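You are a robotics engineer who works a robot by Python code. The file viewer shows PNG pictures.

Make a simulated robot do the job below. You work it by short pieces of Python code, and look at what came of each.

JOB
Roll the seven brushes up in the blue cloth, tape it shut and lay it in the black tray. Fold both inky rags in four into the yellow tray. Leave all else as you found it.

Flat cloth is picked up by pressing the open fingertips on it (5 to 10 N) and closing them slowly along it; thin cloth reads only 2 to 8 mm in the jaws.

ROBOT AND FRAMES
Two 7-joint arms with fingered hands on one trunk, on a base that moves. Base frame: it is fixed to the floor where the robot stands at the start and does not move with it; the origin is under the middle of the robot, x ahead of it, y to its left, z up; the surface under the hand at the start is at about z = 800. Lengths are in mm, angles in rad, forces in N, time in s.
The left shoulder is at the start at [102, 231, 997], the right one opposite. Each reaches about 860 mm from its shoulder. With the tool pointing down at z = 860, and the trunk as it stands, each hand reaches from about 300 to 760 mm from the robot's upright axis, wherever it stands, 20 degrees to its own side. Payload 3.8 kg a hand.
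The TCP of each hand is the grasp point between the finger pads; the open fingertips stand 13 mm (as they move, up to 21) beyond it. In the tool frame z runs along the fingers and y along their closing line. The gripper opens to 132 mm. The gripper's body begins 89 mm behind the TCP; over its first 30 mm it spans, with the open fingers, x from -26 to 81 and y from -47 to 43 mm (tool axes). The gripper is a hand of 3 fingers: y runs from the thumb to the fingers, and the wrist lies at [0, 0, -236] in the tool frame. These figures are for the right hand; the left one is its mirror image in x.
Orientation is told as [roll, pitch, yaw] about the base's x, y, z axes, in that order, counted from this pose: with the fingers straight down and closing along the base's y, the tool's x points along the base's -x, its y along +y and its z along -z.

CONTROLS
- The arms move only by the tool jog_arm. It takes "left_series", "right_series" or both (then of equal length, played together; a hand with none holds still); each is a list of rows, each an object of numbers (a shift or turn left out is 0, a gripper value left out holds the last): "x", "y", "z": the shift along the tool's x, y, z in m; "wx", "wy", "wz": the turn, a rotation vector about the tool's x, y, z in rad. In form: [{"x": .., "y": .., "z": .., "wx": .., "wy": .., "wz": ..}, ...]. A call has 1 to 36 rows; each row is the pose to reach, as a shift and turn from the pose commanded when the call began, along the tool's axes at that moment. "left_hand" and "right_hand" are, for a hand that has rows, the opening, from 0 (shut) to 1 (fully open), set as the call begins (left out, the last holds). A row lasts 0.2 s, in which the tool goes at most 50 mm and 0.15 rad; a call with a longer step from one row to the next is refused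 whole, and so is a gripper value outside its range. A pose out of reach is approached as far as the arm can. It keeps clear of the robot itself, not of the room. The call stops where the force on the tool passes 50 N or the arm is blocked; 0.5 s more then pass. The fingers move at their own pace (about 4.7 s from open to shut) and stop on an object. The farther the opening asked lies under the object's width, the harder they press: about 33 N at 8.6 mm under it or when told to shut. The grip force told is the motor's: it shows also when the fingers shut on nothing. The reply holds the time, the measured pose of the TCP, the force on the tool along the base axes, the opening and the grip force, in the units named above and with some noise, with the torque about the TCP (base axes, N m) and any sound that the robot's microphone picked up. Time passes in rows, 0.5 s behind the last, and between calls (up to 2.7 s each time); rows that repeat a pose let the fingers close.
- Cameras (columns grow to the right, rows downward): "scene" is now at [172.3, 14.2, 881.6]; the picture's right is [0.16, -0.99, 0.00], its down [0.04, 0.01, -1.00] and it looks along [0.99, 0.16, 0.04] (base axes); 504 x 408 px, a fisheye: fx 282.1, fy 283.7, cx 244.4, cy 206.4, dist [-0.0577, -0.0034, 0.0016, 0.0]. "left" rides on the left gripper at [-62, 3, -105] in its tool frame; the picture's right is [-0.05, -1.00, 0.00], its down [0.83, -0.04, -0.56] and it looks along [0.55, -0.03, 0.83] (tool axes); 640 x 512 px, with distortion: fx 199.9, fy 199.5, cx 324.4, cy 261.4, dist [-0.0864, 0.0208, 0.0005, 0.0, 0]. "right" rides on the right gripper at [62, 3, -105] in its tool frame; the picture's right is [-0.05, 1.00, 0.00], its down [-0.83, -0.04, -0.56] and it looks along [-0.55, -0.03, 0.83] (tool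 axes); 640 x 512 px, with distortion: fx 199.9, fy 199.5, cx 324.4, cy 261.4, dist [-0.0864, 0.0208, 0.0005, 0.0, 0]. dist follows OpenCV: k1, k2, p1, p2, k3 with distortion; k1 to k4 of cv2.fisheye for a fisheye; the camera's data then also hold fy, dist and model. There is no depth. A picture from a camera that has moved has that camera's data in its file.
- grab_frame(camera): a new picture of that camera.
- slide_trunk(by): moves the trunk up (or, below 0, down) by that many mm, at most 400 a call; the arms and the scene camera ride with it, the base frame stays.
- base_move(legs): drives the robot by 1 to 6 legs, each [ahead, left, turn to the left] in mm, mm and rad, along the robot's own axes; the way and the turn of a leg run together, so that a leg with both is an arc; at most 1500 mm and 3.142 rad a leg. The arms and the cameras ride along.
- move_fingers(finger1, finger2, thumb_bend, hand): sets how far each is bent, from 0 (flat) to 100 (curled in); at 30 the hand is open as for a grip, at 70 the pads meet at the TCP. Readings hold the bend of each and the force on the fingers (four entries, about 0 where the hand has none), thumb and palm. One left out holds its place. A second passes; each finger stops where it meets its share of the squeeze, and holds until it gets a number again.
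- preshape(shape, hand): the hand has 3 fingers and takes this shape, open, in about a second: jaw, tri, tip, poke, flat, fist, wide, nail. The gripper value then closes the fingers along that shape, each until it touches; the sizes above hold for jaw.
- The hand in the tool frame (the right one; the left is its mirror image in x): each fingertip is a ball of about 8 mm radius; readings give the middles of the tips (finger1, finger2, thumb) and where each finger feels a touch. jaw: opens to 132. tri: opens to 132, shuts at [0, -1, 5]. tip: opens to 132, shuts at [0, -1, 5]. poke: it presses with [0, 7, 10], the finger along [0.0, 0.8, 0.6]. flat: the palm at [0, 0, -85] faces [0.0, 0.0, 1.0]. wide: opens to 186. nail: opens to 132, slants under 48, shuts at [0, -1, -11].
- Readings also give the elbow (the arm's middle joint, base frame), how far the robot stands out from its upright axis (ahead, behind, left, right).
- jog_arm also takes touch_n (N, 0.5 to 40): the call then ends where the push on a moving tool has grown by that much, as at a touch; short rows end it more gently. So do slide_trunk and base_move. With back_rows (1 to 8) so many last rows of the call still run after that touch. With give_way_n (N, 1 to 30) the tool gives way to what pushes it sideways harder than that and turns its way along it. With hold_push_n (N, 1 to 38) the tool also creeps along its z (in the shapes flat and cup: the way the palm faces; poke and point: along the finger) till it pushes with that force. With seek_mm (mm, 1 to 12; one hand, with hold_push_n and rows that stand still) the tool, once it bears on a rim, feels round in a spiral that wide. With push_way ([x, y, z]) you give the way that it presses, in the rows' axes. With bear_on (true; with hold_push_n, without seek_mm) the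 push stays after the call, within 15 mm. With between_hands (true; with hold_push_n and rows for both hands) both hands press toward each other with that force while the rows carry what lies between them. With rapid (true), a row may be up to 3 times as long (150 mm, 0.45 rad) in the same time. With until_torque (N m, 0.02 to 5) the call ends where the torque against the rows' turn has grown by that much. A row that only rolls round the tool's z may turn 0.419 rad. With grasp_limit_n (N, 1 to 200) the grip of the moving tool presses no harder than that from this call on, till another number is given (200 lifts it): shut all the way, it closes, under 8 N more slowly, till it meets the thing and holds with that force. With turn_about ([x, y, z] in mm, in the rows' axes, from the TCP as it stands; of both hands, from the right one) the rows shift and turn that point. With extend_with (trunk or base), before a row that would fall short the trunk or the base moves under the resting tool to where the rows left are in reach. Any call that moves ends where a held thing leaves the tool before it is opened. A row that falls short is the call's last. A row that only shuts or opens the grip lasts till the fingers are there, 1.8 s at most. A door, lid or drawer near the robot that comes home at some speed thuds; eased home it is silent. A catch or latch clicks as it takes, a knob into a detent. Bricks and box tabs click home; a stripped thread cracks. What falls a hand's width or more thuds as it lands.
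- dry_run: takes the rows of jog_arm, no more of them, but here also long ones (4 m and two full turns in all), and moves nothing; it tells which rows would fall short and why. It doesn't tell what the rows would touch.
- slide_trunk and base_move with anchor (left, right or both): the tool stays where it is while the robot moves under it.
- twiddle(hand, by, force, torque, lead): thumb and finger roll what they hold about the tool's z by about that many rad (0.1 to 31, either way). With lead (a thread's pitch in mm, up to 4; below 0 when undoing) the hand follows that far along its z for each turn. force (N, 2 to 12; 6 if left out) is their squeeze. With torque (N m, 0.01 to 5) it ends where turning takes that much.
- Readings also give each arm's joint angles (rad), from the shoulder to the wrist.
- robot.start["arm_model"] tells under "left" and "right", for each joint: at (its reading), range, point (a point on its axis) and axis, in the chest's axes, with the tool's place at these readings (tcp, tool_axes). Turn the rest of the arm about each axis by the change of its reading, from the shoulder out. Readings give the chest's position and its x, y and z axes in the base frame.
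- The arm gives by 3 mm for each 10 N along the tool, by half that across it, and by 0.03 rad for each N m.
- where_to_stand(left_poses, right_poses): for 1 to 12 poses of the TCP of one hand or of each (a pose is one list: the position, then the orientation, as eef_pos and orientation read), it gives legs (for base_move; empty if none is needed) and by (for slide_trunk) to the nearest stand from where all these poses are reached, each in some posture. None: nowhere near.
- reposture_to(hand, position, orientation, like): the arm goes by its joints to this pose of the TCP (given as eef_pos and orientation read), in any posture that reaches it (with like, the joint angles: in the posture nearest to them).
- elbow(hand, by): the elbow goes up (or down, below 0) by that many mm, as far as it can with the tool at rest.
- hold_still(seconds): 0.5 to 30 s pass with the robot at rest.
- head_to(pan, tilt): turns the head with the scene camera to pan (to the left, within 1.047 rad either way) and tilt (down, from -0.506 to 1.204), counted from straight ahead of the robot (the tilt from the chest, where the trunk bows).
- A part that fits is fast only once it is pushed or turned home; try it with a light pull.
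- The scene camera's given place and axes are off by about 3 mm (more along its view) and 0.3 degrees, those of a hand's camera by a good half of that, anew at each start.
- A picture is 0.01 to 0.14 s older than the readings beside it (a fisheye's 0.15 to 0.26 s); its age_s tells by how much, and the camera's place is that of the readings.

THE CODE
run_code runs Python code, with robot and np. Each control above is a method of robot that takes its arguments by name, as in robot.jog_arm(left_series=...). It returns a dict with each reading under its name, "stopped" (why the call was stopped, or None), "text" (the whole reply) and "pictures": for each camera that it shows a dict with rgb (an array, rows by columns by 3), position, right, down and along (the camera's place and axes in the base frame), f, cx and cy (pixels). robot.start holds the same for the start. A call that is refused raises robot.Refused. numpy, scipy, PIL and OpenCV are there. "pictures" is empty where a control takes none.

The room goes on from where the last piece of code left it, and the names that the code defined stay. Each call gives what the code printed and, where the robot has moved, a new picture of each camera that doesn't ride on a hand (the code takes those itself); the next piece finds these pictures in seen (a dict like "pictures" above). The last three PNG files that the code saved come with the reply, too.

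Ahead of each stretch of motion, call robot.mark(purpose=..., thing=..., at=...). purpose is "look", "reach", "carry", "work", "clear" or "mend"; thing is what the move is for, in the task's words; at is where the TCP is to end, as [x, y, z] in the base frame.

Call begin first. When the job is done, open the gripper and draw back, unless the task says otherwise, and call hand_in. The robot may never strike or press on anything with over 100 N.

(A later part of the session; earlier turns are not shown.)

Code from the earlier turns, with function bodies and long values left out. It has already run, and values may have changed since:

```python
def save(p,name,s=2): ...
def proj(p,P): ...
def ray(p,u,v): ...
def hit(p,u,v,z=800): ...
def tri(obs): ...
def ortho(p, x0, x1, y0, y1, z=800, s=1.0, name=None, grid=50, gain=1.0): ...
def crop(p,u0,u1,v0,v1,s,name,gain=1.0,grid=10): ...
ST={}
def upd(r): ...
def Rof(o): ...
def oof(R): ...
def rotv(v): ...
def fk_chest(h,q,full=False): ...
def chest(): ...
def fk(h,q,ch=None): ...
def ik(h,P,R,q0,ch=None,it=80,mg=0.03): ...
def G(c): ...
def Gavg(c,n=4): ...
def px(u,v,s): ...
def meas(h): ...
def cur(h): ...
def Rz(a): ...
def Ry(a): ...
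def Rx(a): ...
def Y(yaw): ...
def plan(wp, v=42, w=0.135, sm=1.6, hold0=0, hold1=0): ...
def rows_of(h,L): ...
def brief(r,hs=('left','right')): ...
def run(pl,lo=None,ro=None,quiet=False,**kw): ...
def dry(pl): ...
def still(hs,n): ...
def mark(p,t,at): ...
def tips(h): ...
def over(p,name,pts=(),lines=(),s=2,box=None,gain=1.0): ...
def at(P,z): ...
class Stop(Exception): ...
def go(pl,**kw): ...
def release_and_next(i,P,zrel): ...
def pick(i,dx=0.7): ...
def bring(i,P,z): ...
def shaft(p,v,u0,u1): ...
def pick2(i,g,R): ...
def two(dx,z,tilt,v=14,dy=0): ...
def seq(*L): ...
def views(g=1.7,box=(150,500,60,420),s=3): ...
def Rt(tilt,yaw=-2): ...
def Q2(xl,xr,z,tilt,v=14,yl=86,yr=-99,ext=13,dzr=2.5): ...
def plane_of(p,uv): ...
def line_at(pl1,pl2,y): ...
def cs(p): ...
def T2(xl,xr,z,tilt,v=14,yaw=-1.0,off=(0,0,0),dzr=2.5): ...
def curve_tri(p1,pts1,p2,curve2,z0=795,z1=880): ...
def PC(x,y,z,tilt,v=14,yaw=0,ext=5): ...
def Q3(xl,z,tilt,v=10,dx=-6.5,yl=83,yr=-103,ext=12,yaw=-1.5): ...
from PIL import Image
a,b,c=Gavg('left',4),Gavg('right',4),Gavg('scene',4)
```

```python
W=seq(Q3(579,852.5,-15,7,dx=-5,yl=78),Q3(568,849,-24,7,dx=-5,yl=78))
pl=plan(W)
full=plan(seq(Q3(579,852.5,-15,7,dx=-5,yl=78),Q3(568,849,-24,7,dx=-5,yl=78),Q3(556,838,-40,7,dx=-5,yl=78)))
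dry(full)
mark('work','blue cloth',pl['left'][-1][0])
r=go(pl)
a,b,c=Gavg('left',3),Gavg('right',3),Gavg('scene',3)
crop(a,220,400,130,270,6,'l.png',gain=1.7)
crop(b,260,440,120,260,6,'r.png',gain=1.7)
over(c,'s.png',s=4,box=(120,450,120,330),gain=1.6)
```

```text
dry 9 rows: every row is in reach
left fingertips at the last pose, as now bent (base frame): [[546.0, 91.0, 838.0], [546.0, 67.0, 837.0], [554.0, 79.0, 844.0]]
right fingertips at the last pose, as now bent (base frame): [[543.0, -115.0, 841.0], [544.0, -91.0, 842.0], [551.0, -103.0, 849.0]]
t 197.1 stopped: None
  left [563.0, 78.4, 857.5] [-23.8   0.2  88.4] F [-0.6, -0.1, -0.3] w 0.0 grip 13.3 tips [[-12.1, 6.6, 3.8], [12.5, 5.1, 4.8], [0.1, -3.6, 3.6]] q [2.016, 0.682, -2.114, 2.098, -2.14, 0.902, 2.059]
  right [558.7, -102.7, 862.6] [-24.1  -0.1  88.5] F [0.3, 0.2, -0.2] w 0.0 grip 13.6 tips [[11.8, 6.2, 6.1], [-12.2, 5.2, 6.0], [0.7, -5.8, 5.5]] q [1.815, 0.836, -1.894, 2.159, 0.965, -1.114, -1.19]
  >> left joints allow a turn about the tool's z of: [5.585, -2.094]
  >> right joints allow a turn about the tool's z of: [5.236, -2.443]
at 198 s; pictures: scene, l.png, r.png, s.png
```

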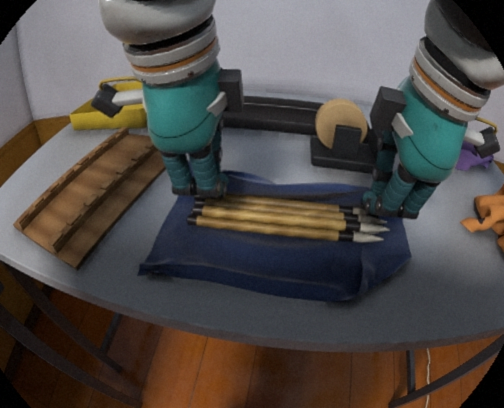

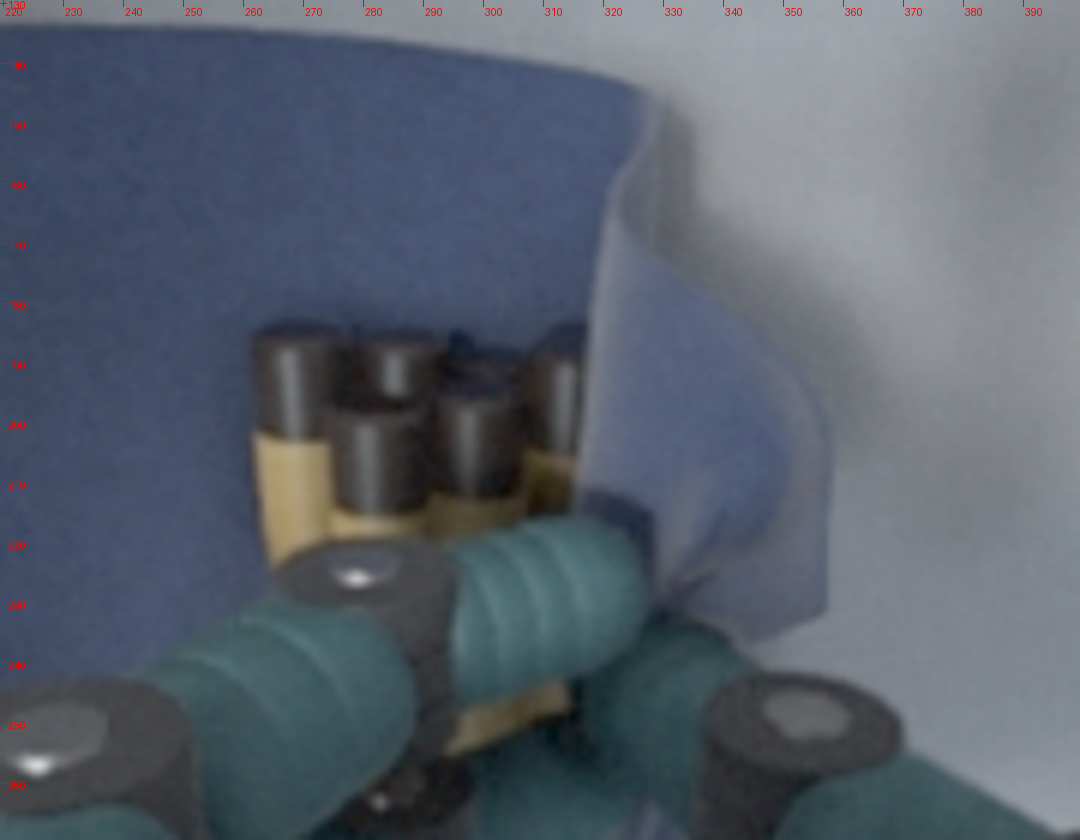

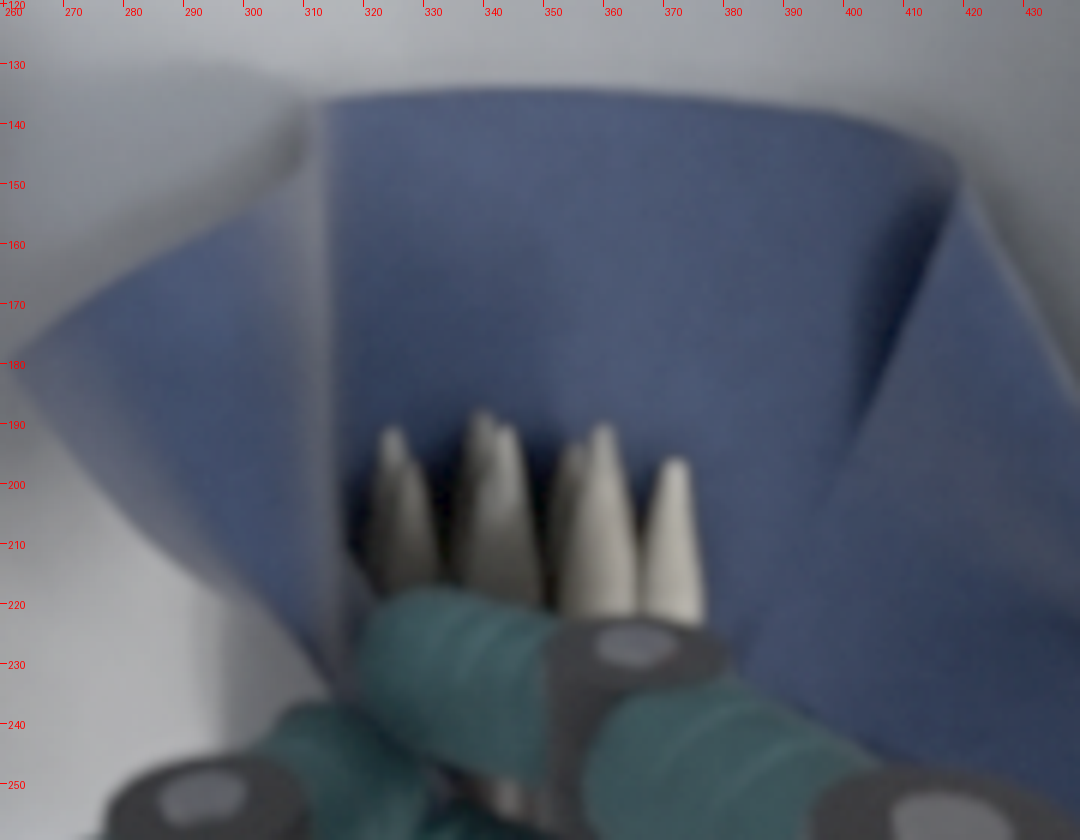

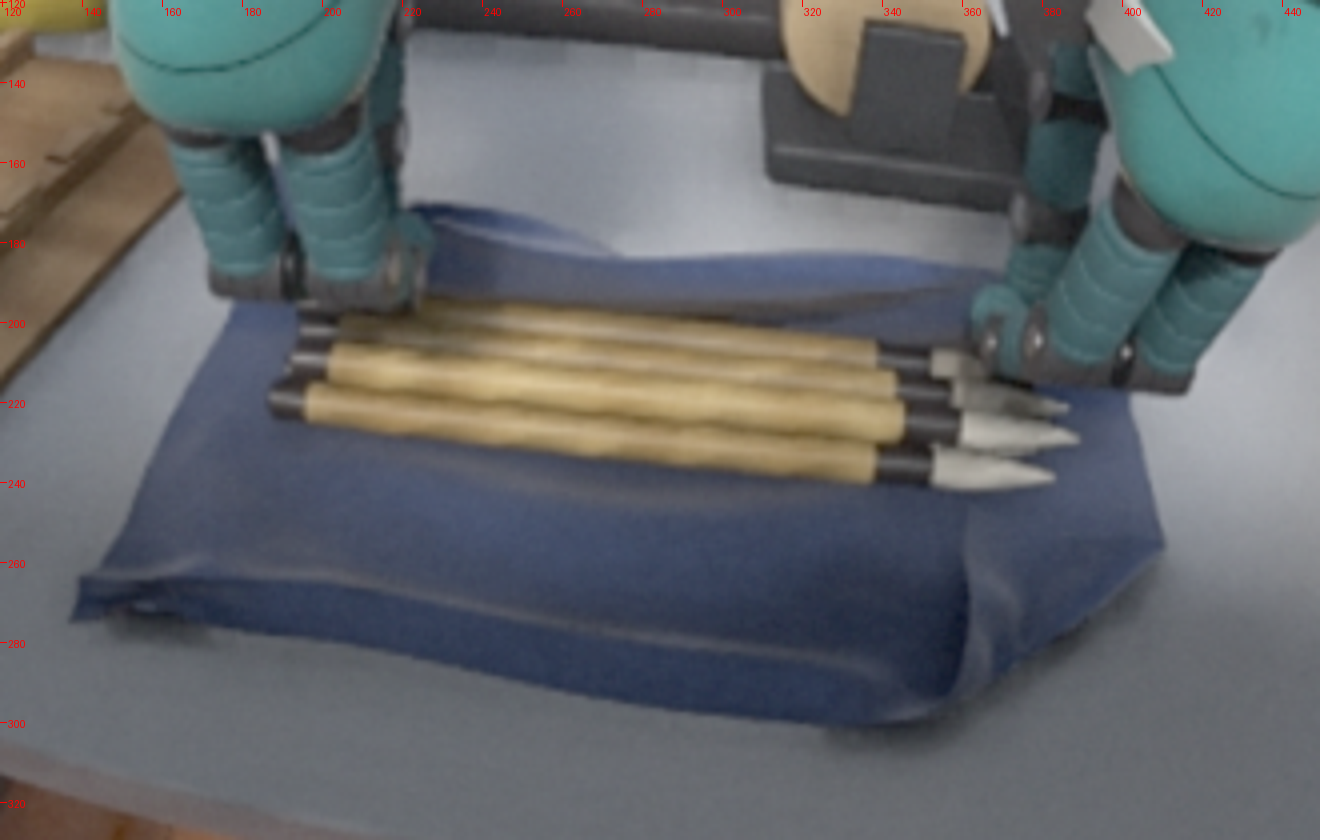

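```python
crop(a,250,400,220,420,6,'l.png',gain=1.8)
crop(b,240,390,220,420,6,'r.png',gain=1.8)
crop(c,200,390,160,250,7,'s.png',gain=1.8)
```

```text
at 198 s; pictures: l.png, r.png, s.png
```

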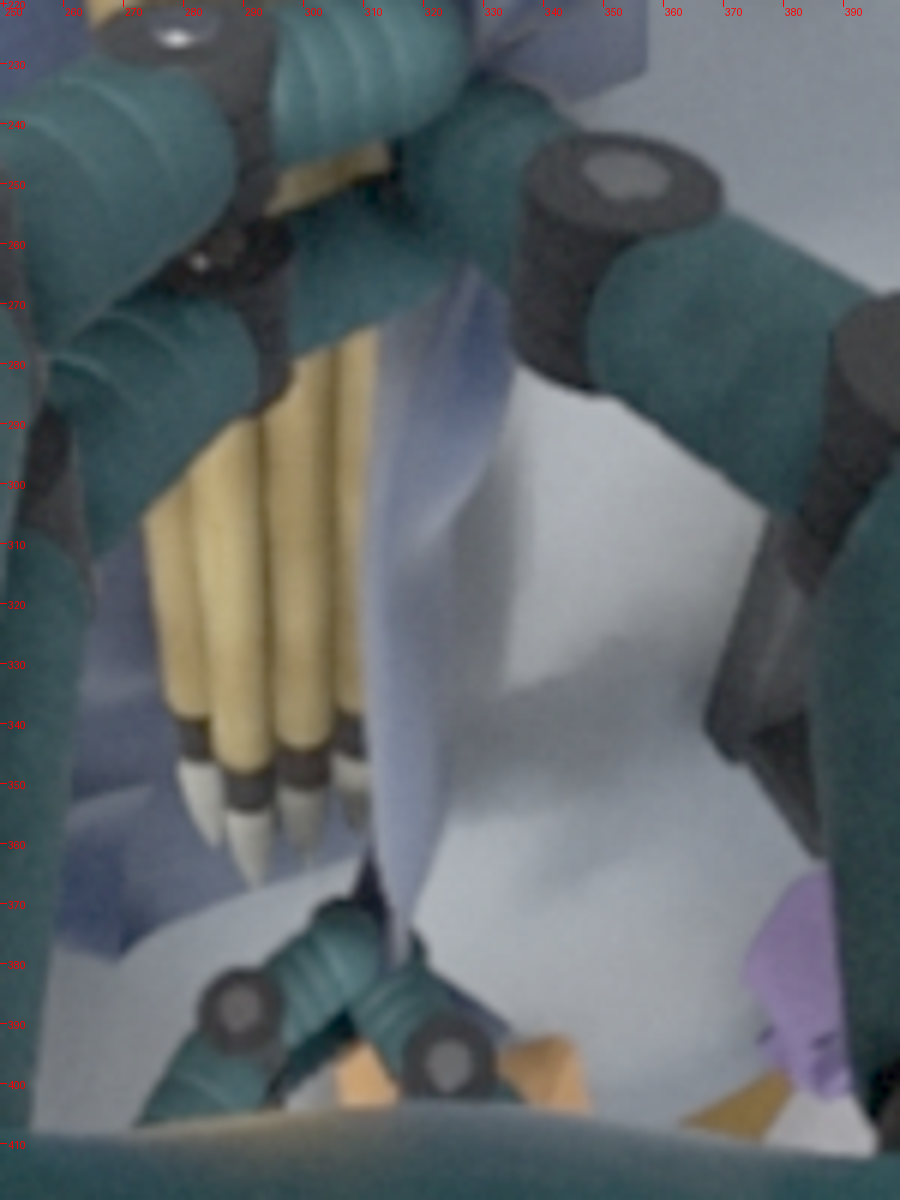

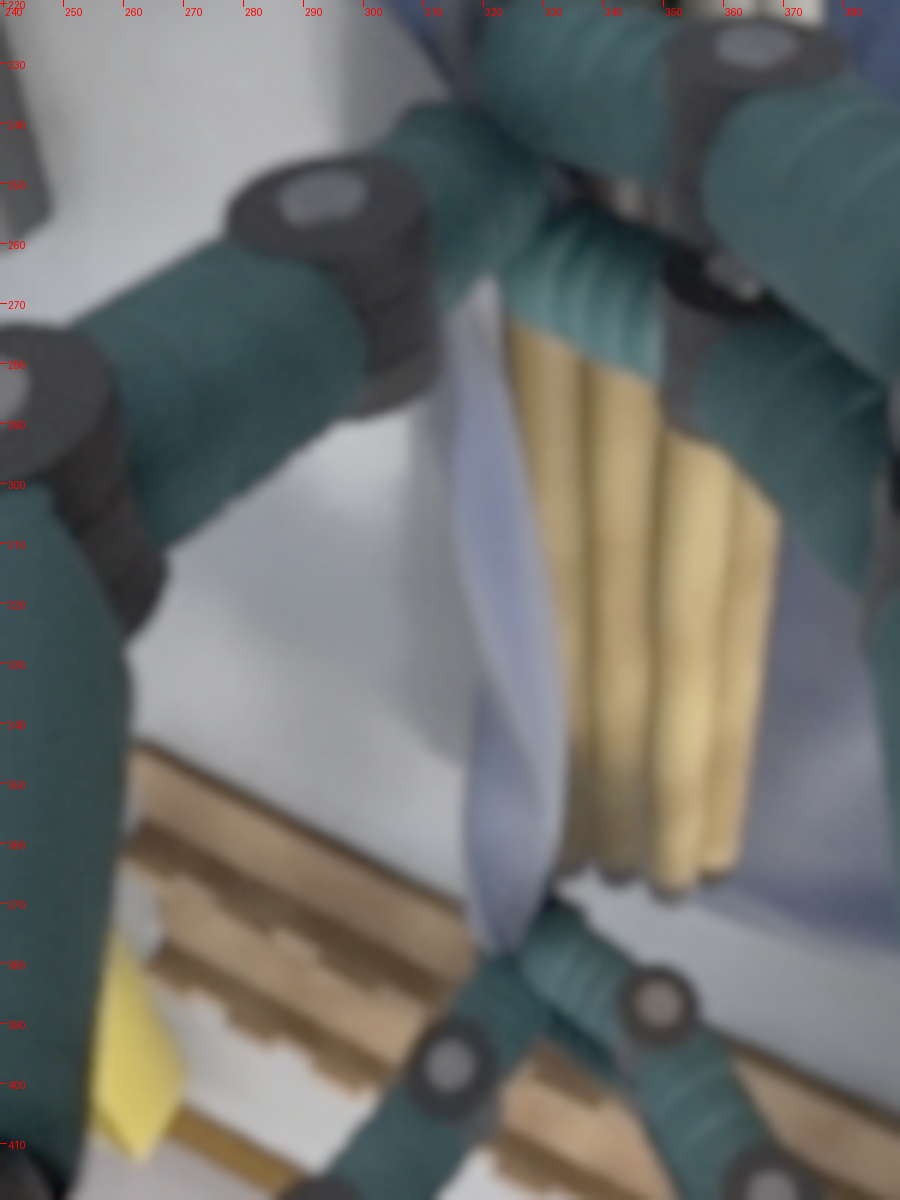

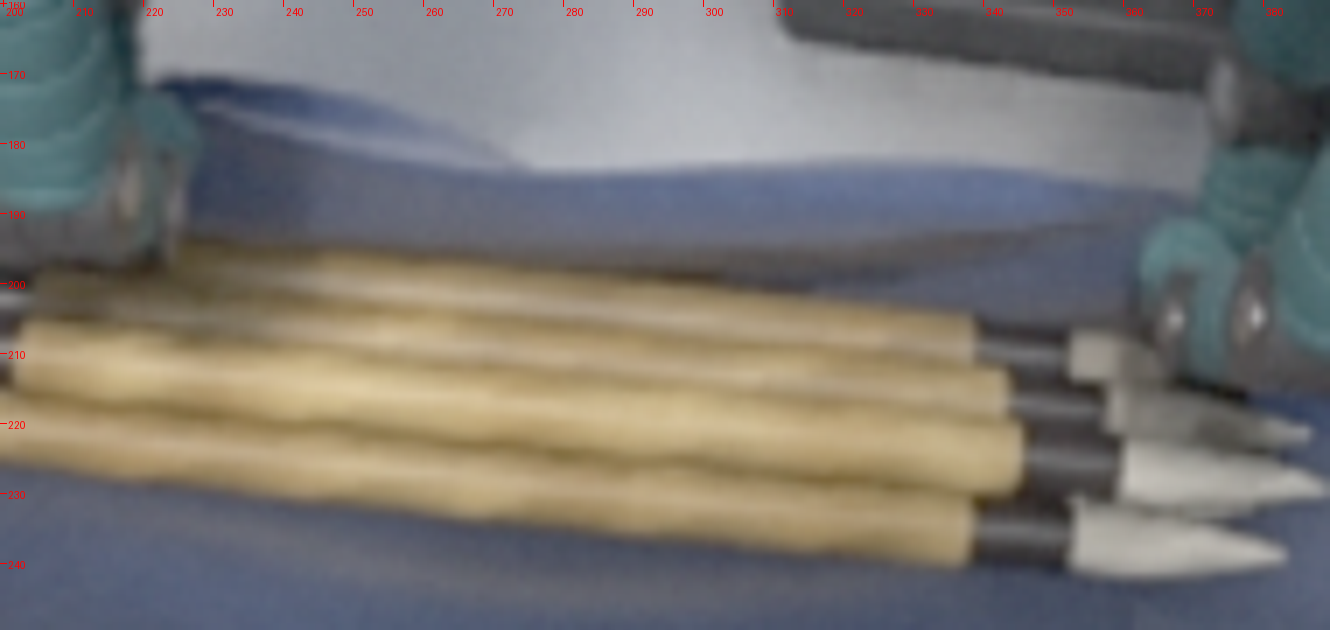

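```python
W=seq(Q3(561,845,-32,6,dx=-5,yl=80,yr=-105),Q3(554,838,-40,6,dx=-5,yl=80.5,yr=-105.5))
pl=plan(W)
mark('work','blue cloth',pl['left'][-1][0])
r=go(pl)
a,b,c=Gavg('left',3),Gavg('right',3),Gavg('scene',3)
crop(a,220,400,130,410,4,'l.png',gain=1.7)
crop(b,240,440,120,410,4,'r.png',gain=1.7)
over(c,'s.png',s=4,box=(120,450,120,330),gain=1.6)
```

```text
t 199.9 stopped: None
  left [546.6, 80.9, 845.1] [-39.6   0.2  88.5] F [-1.2, -0.3, 0.1] w 0.0 grip 12.7 tips [[-12.1, 6.6, 3.8], [12.5, 5.1, 4.8], [0.1, -3.6, 3.6]] q [1.89, 0.59, -2.145, 2.246, -2.59, 1.265, 2.431]
  right [541.9, -104.9, 850.3] [-40.   -0.2  88.7] F [0.6, 0.7, -0.4] w 0.0 grip 12.9 tips [[11.8, 6.2, 6.1], [-11.9, 6.1, 5.1], [-0.2, -4.4, 4.3]] q [1.717, 0.735, -1.988, 2.304, 0.513, -1.403, -0.857]
  >> left joints allow a turn about the tool's z of: [6.109, -1.396]
  >> right joints allow a turn about the tool's z of: [5.76, -2.793]
at 200 s; pictures: scene, l.png, r.png, s.png
```

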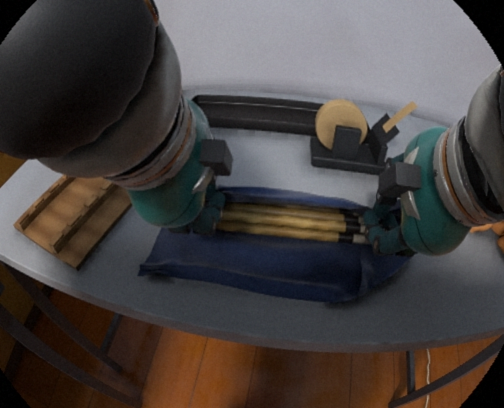

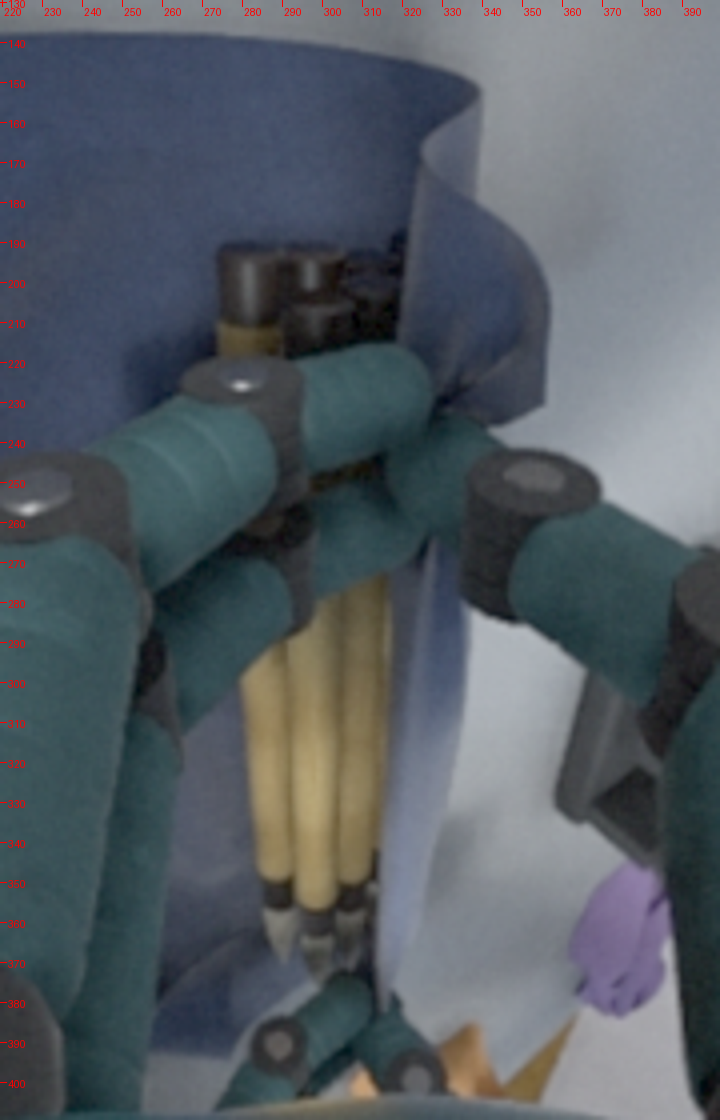

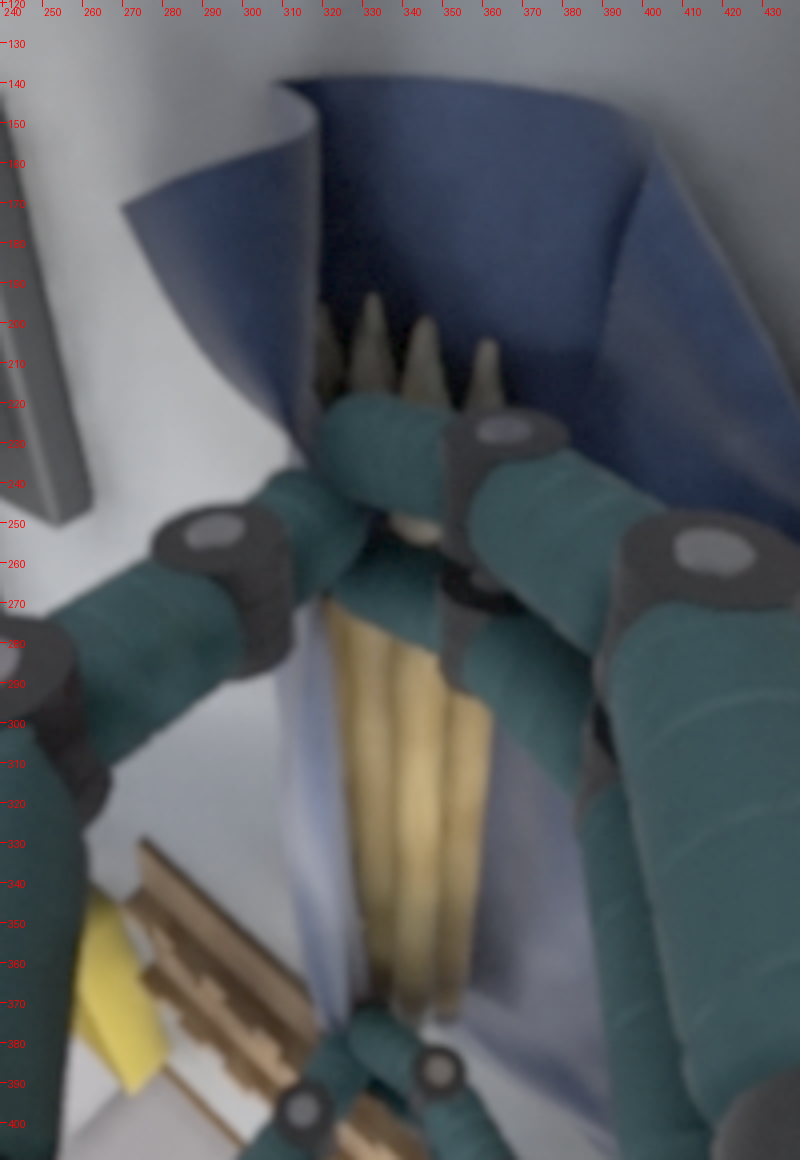

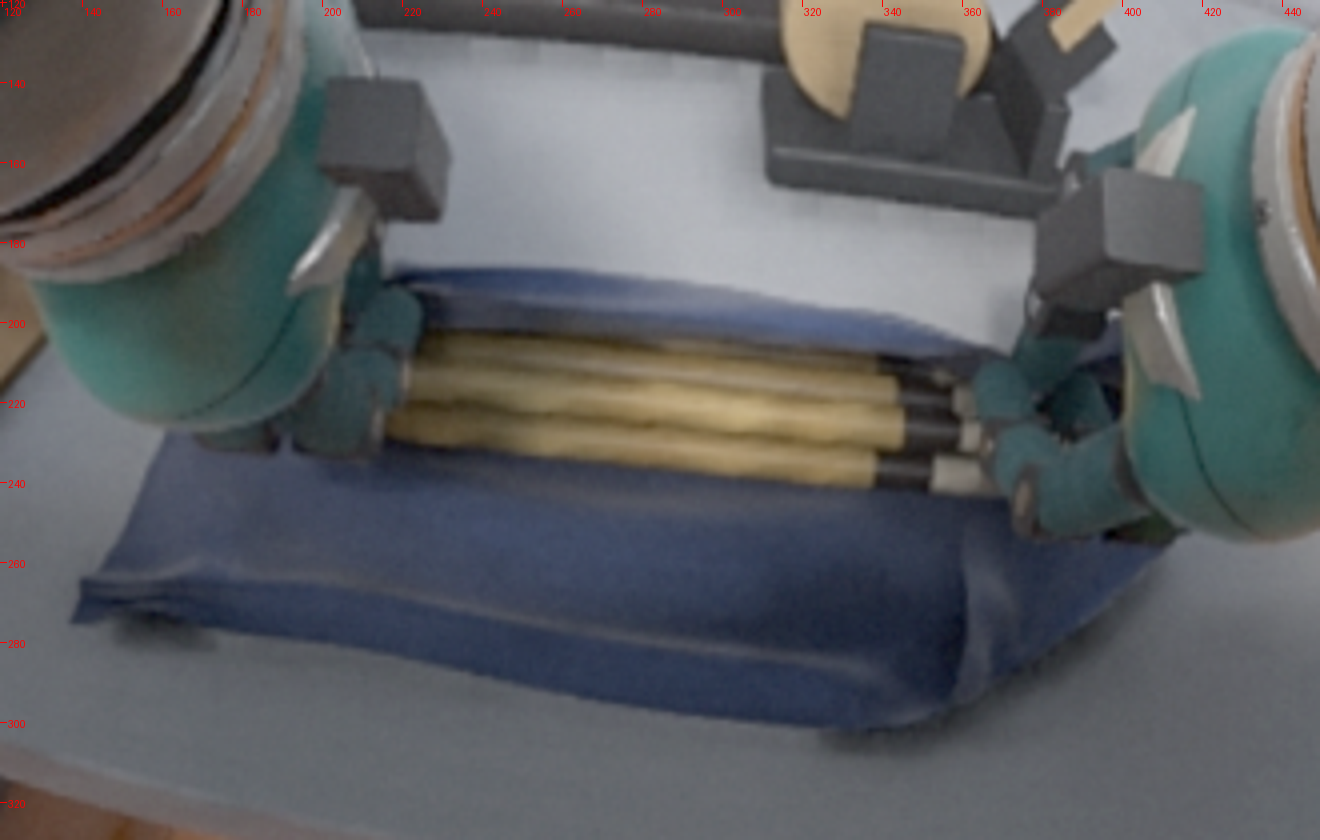

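```python
W=seq(Q3(549,838,-40,3,dx=-5,yl=80.5,yr=-105.5),Q3(538,848,-36,8,dx=-5,yl=80.5,yr=-105.5),Q3(532,872,-22,14,dx=-5,yl=80.5,yr=-108))
pl=plan(W,hold0=2)
mark('clear','blue cloth',pl['left'][-1][0])
r=go(pl,lo=26,ro=26)
a,b,c=Gavg('left',3),Gavg('right',3),Gavg('scene',3)
crop(a,200,420,120,410,4,'l.png',gain=1.7)
crop(b,220,440,110,410,4,'r.png',gain=1.7)
over(c,'s.png',s=4,box=(120,450,120,330),gain=1.6)
```

```text
t 203.0 stopped: None
  left [527.7, 81.0, 880.5] [-22.    0.   88.7] F [-0.7, 0.2, -0.3] w 27.1 grip 0.0 tips [[-11.7, 20.8, 5.5], [12.6, 20.7, 5.2], [-0.5, -22.7, 4.1]] q [2.07, 0.721, -2.082, 2.224, -2.086, 0.949, 2.093]
  right [523.1, -107.7, 886.3] [-22.    0.   88.5] F [0.2, -0.2, -0.1] w 25.9 grip 0.1 tips [[11.9, 20.7, 5.7], [-12.5, 20.9, 5.3], [0.3, -22.1, 3.7]] q [1.873, 0.881, -1.881, 2.286, 1.03, -1.152, -1.152]
  >> left joints allow a turn about the tool's z of: [5.585, -1.745]
  >> right joints allow a turn about the tool's z of: [4.887, -2.443]
at 203 s; pictures: scene, l.png, r.png, s.png
```

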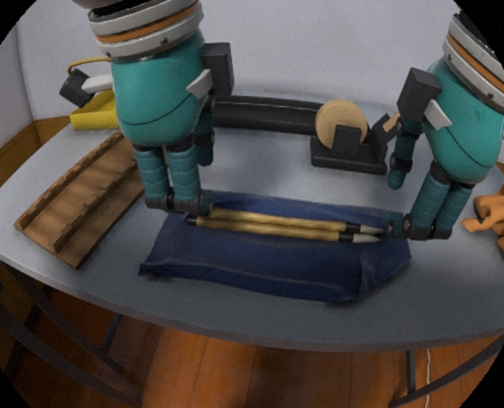

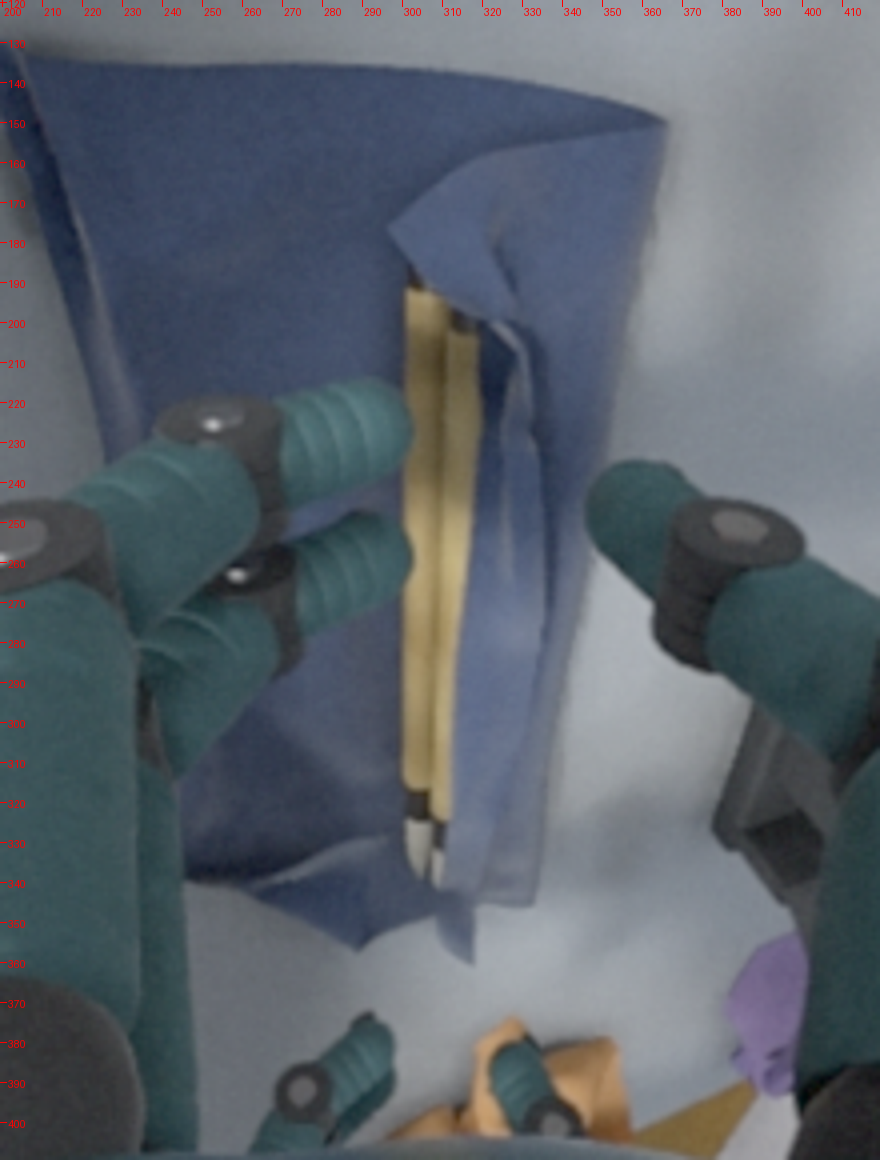

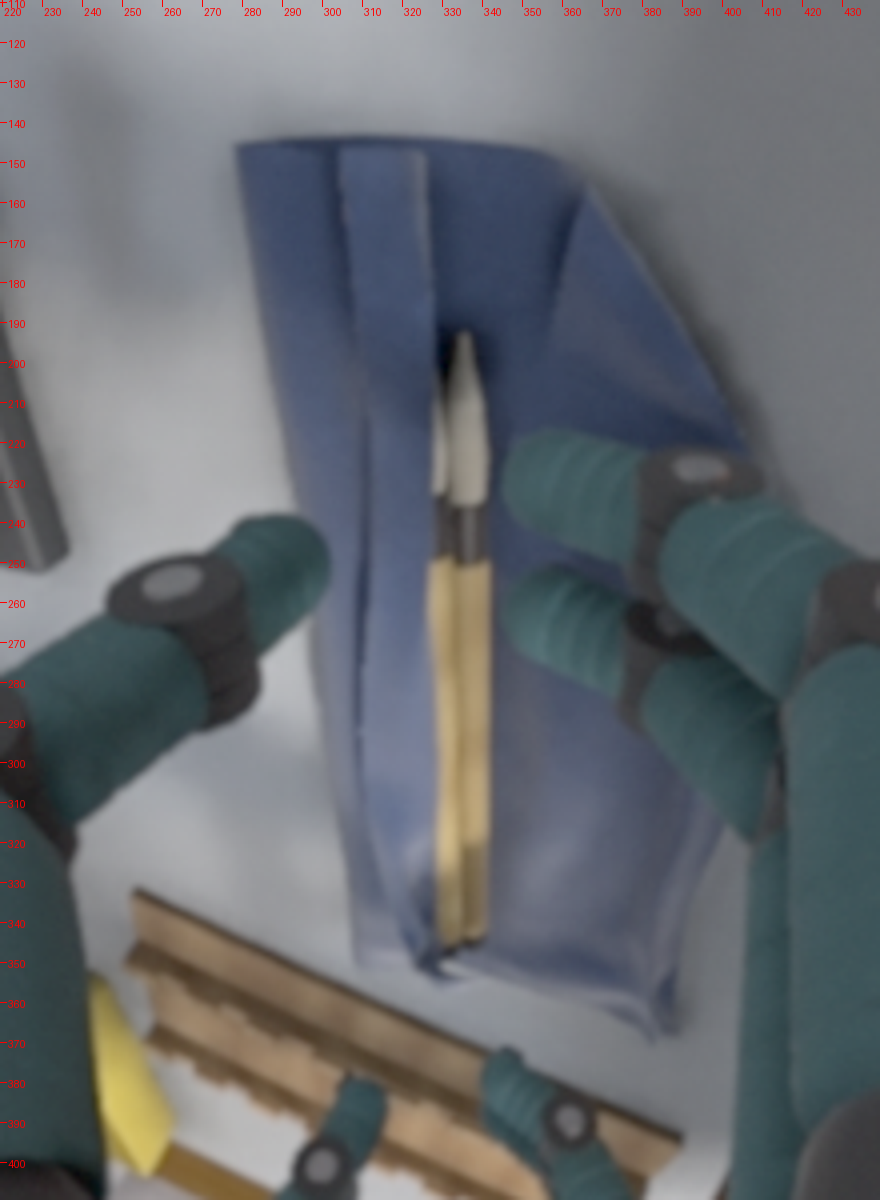

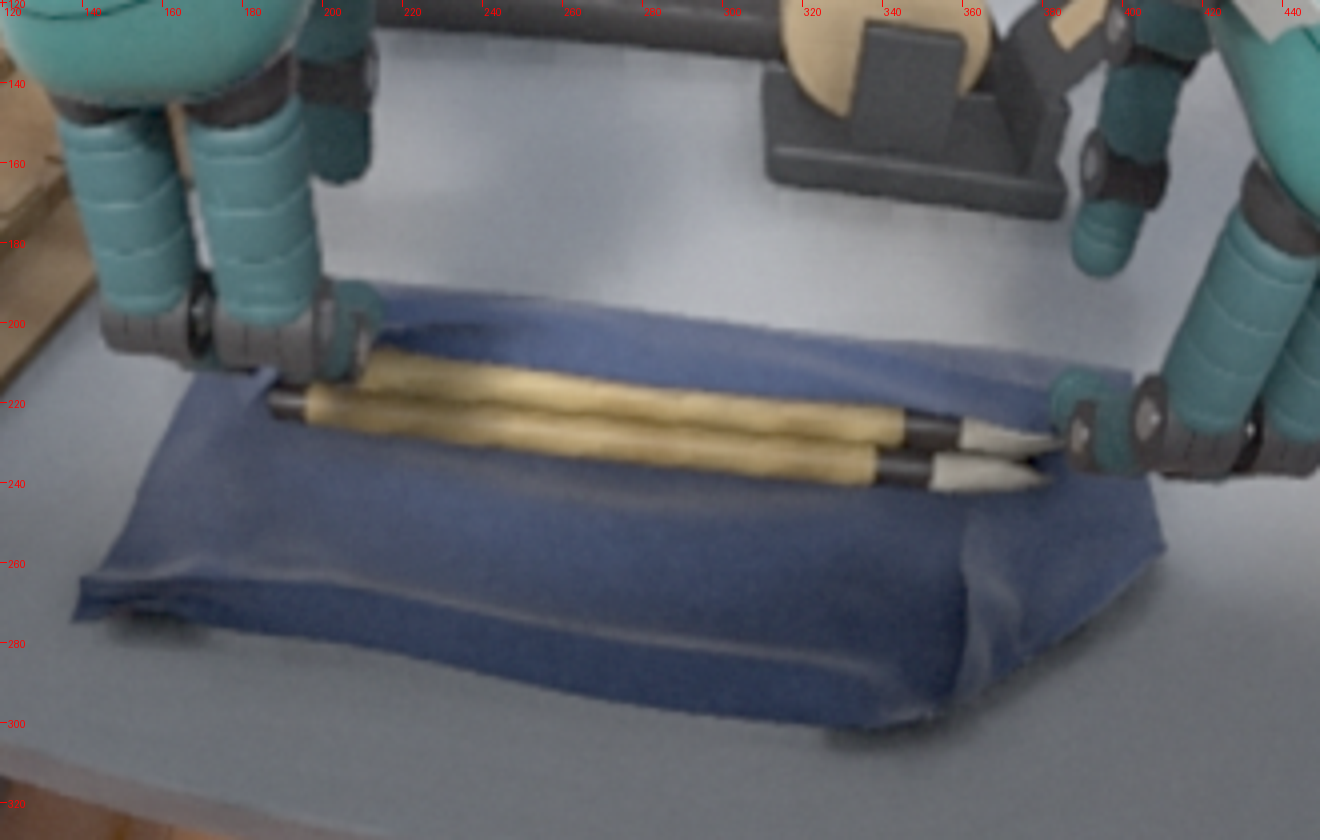

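```python
a,b,c=Gavg('left',4),Gavg('right',4),Gavg('scene',4)
ortho(b,430,620,-190,40,z=826,s=5,name='r.png',grid=20,gain=2.0)
ortho(a,430,620,-60,160,z=823,s=5,name='l.png',grid=20,gain=2.0)
over(c,'s.png',s=5,box=(160,430,170,290),gain=1.8)
print(ST['time'])
```

```text
203.0
at 203 s; pictures: r.png, l.png, s.png
```

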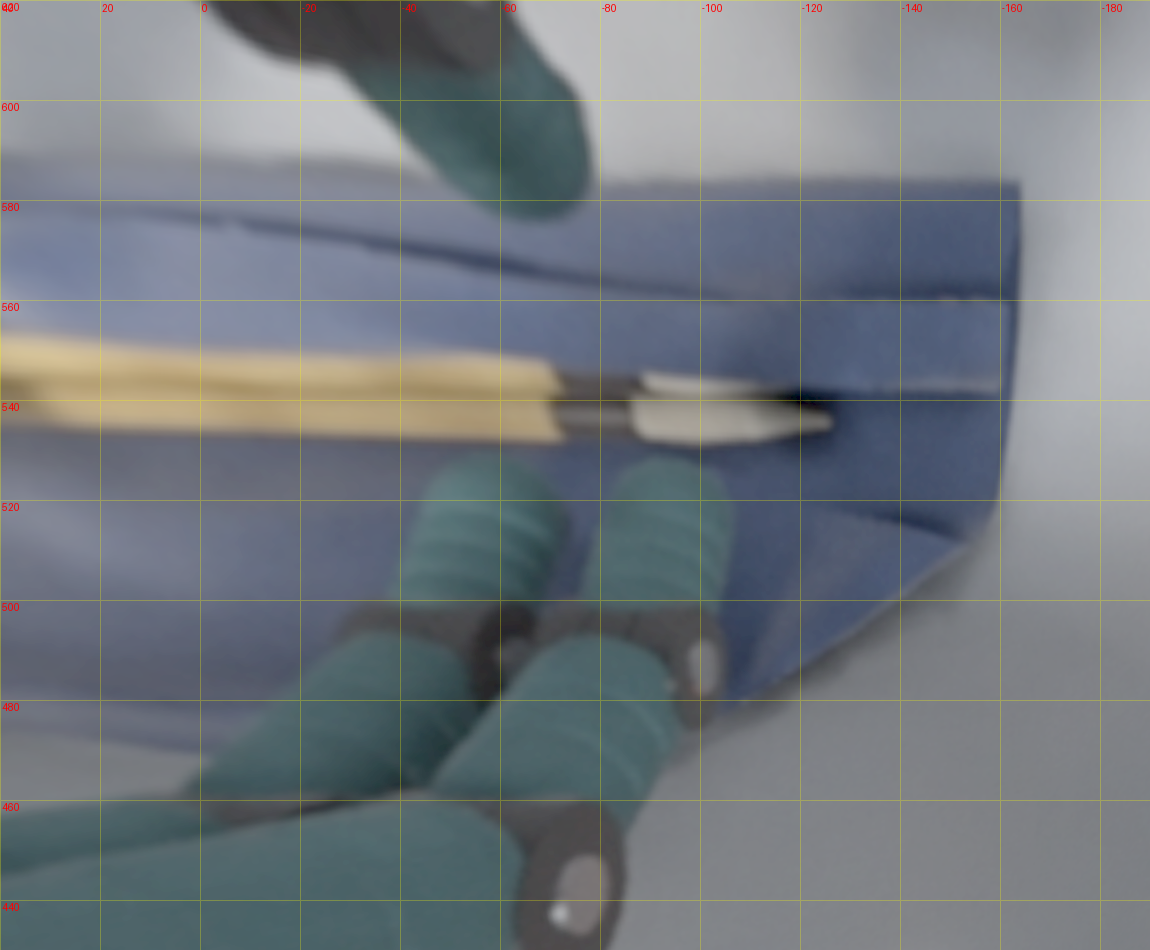

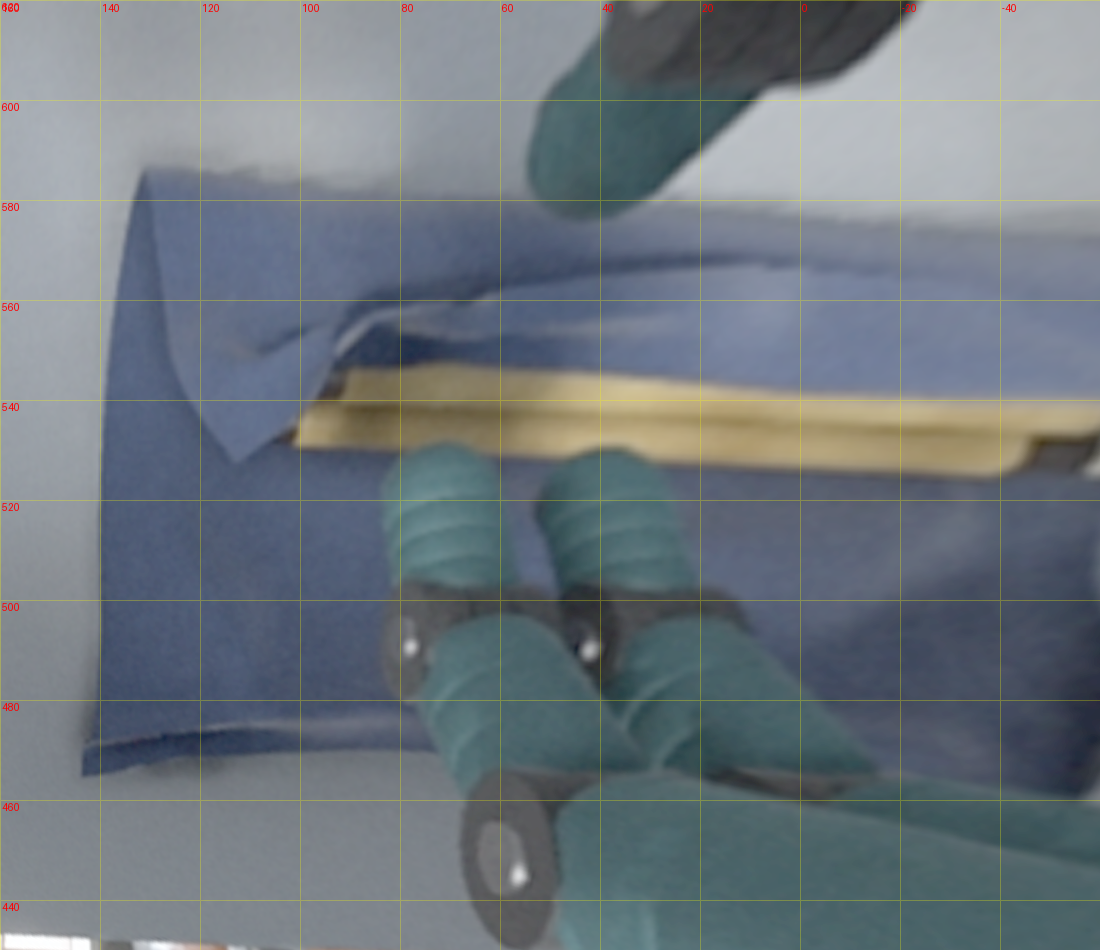

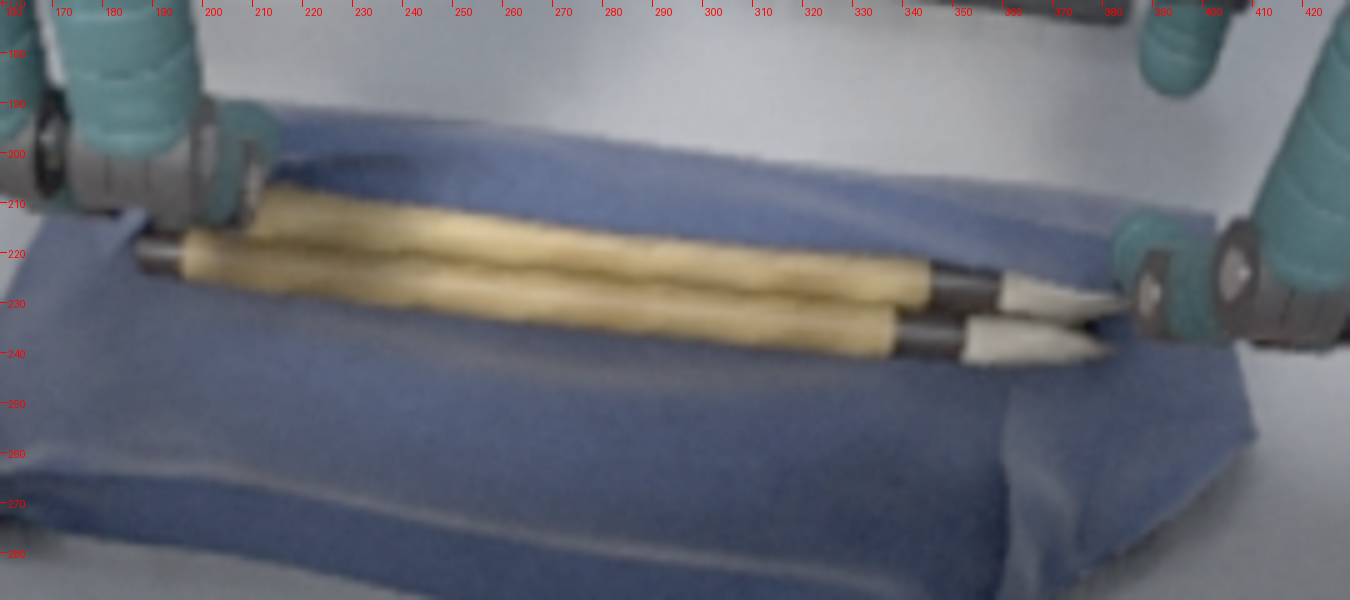

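```python
a0,b0=a,b
TH=np.array([0,-22.4,4.0])
def TP(x,y,z,tilt,v=14,yaw=-1.5,off=None):
    R=Rt(tilt,yaw); return (np.array([x,y,z],float)-R@(TH if off is None else np.array(off)),R,v)
pl=plan({'left':[TP(570,62,866,-2,20),TP(577,58,848,7,10)],'right':[TP(570,-88,870,-2,20),TP(576,-83,852,7,10)]})
dry(pl)
mark('reach','blue cloth',pl['left'][-1][0])
r=go(pl)
a,b,c=Gavg('left',4),Gavg('right',4),Gavg('scene',4)
crop(a,260,420,120,400,4,'l.png',gain=1.8)
crop(b,230,400,110,400,4,'r.png',gain=1.8)
over(c,'s.png',s=4,box=(120,450,120,330),gain=1.6)
```

```text
dry 6 rows: every row is in reach
left fingertips at the last pose, as now bent (base frame): [[534.0, 72.0, 850.0], [533.0, 48.0, 850.0], [577.0, 59.0, 846.0]]
right fingertips at the last pose, as now bent (base frame): [[533.0, -94.0, 855.0], [534.0, -70.0, 856.0], [576.0, -83.0, 852.0]]
t 204.8 stopped: None
  left [554.8, 58.7, 852.3] [ 7.2  0.1 88.6] F [0.1, -0.2, -0.2] w 27.1 grip 0.1 tips [[-11.7, 20.8, 5.5], [12.6, 20.7, 5.2], [-0.5, -22.7, 4.1]] q [1.911, 0.634, -1.958, 1.634, -1.18, 0.998, 1.145]
  right [554.1, -81.8, 858.5] [ 6.9  0.1 88.4] F [-0.3, 0.1, 0.1] w 25.9 grip 0.1 tips [[11.9, 20.7, 5.7], [-12.5, 20.9, 5.3], [0.3, -22.1, 3.7]] q [1.775, 0.749, -1.768, 1.693, 1.799, -1.141, -1.908]
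  >> left joints allow a turn about the tool's z of: [4.189, -2.443]
  >> right joints allow a turn about the tool's z of: [5.411, -1.047]
at 205 s; pictures: scene, l.png, r.png, s.png
```

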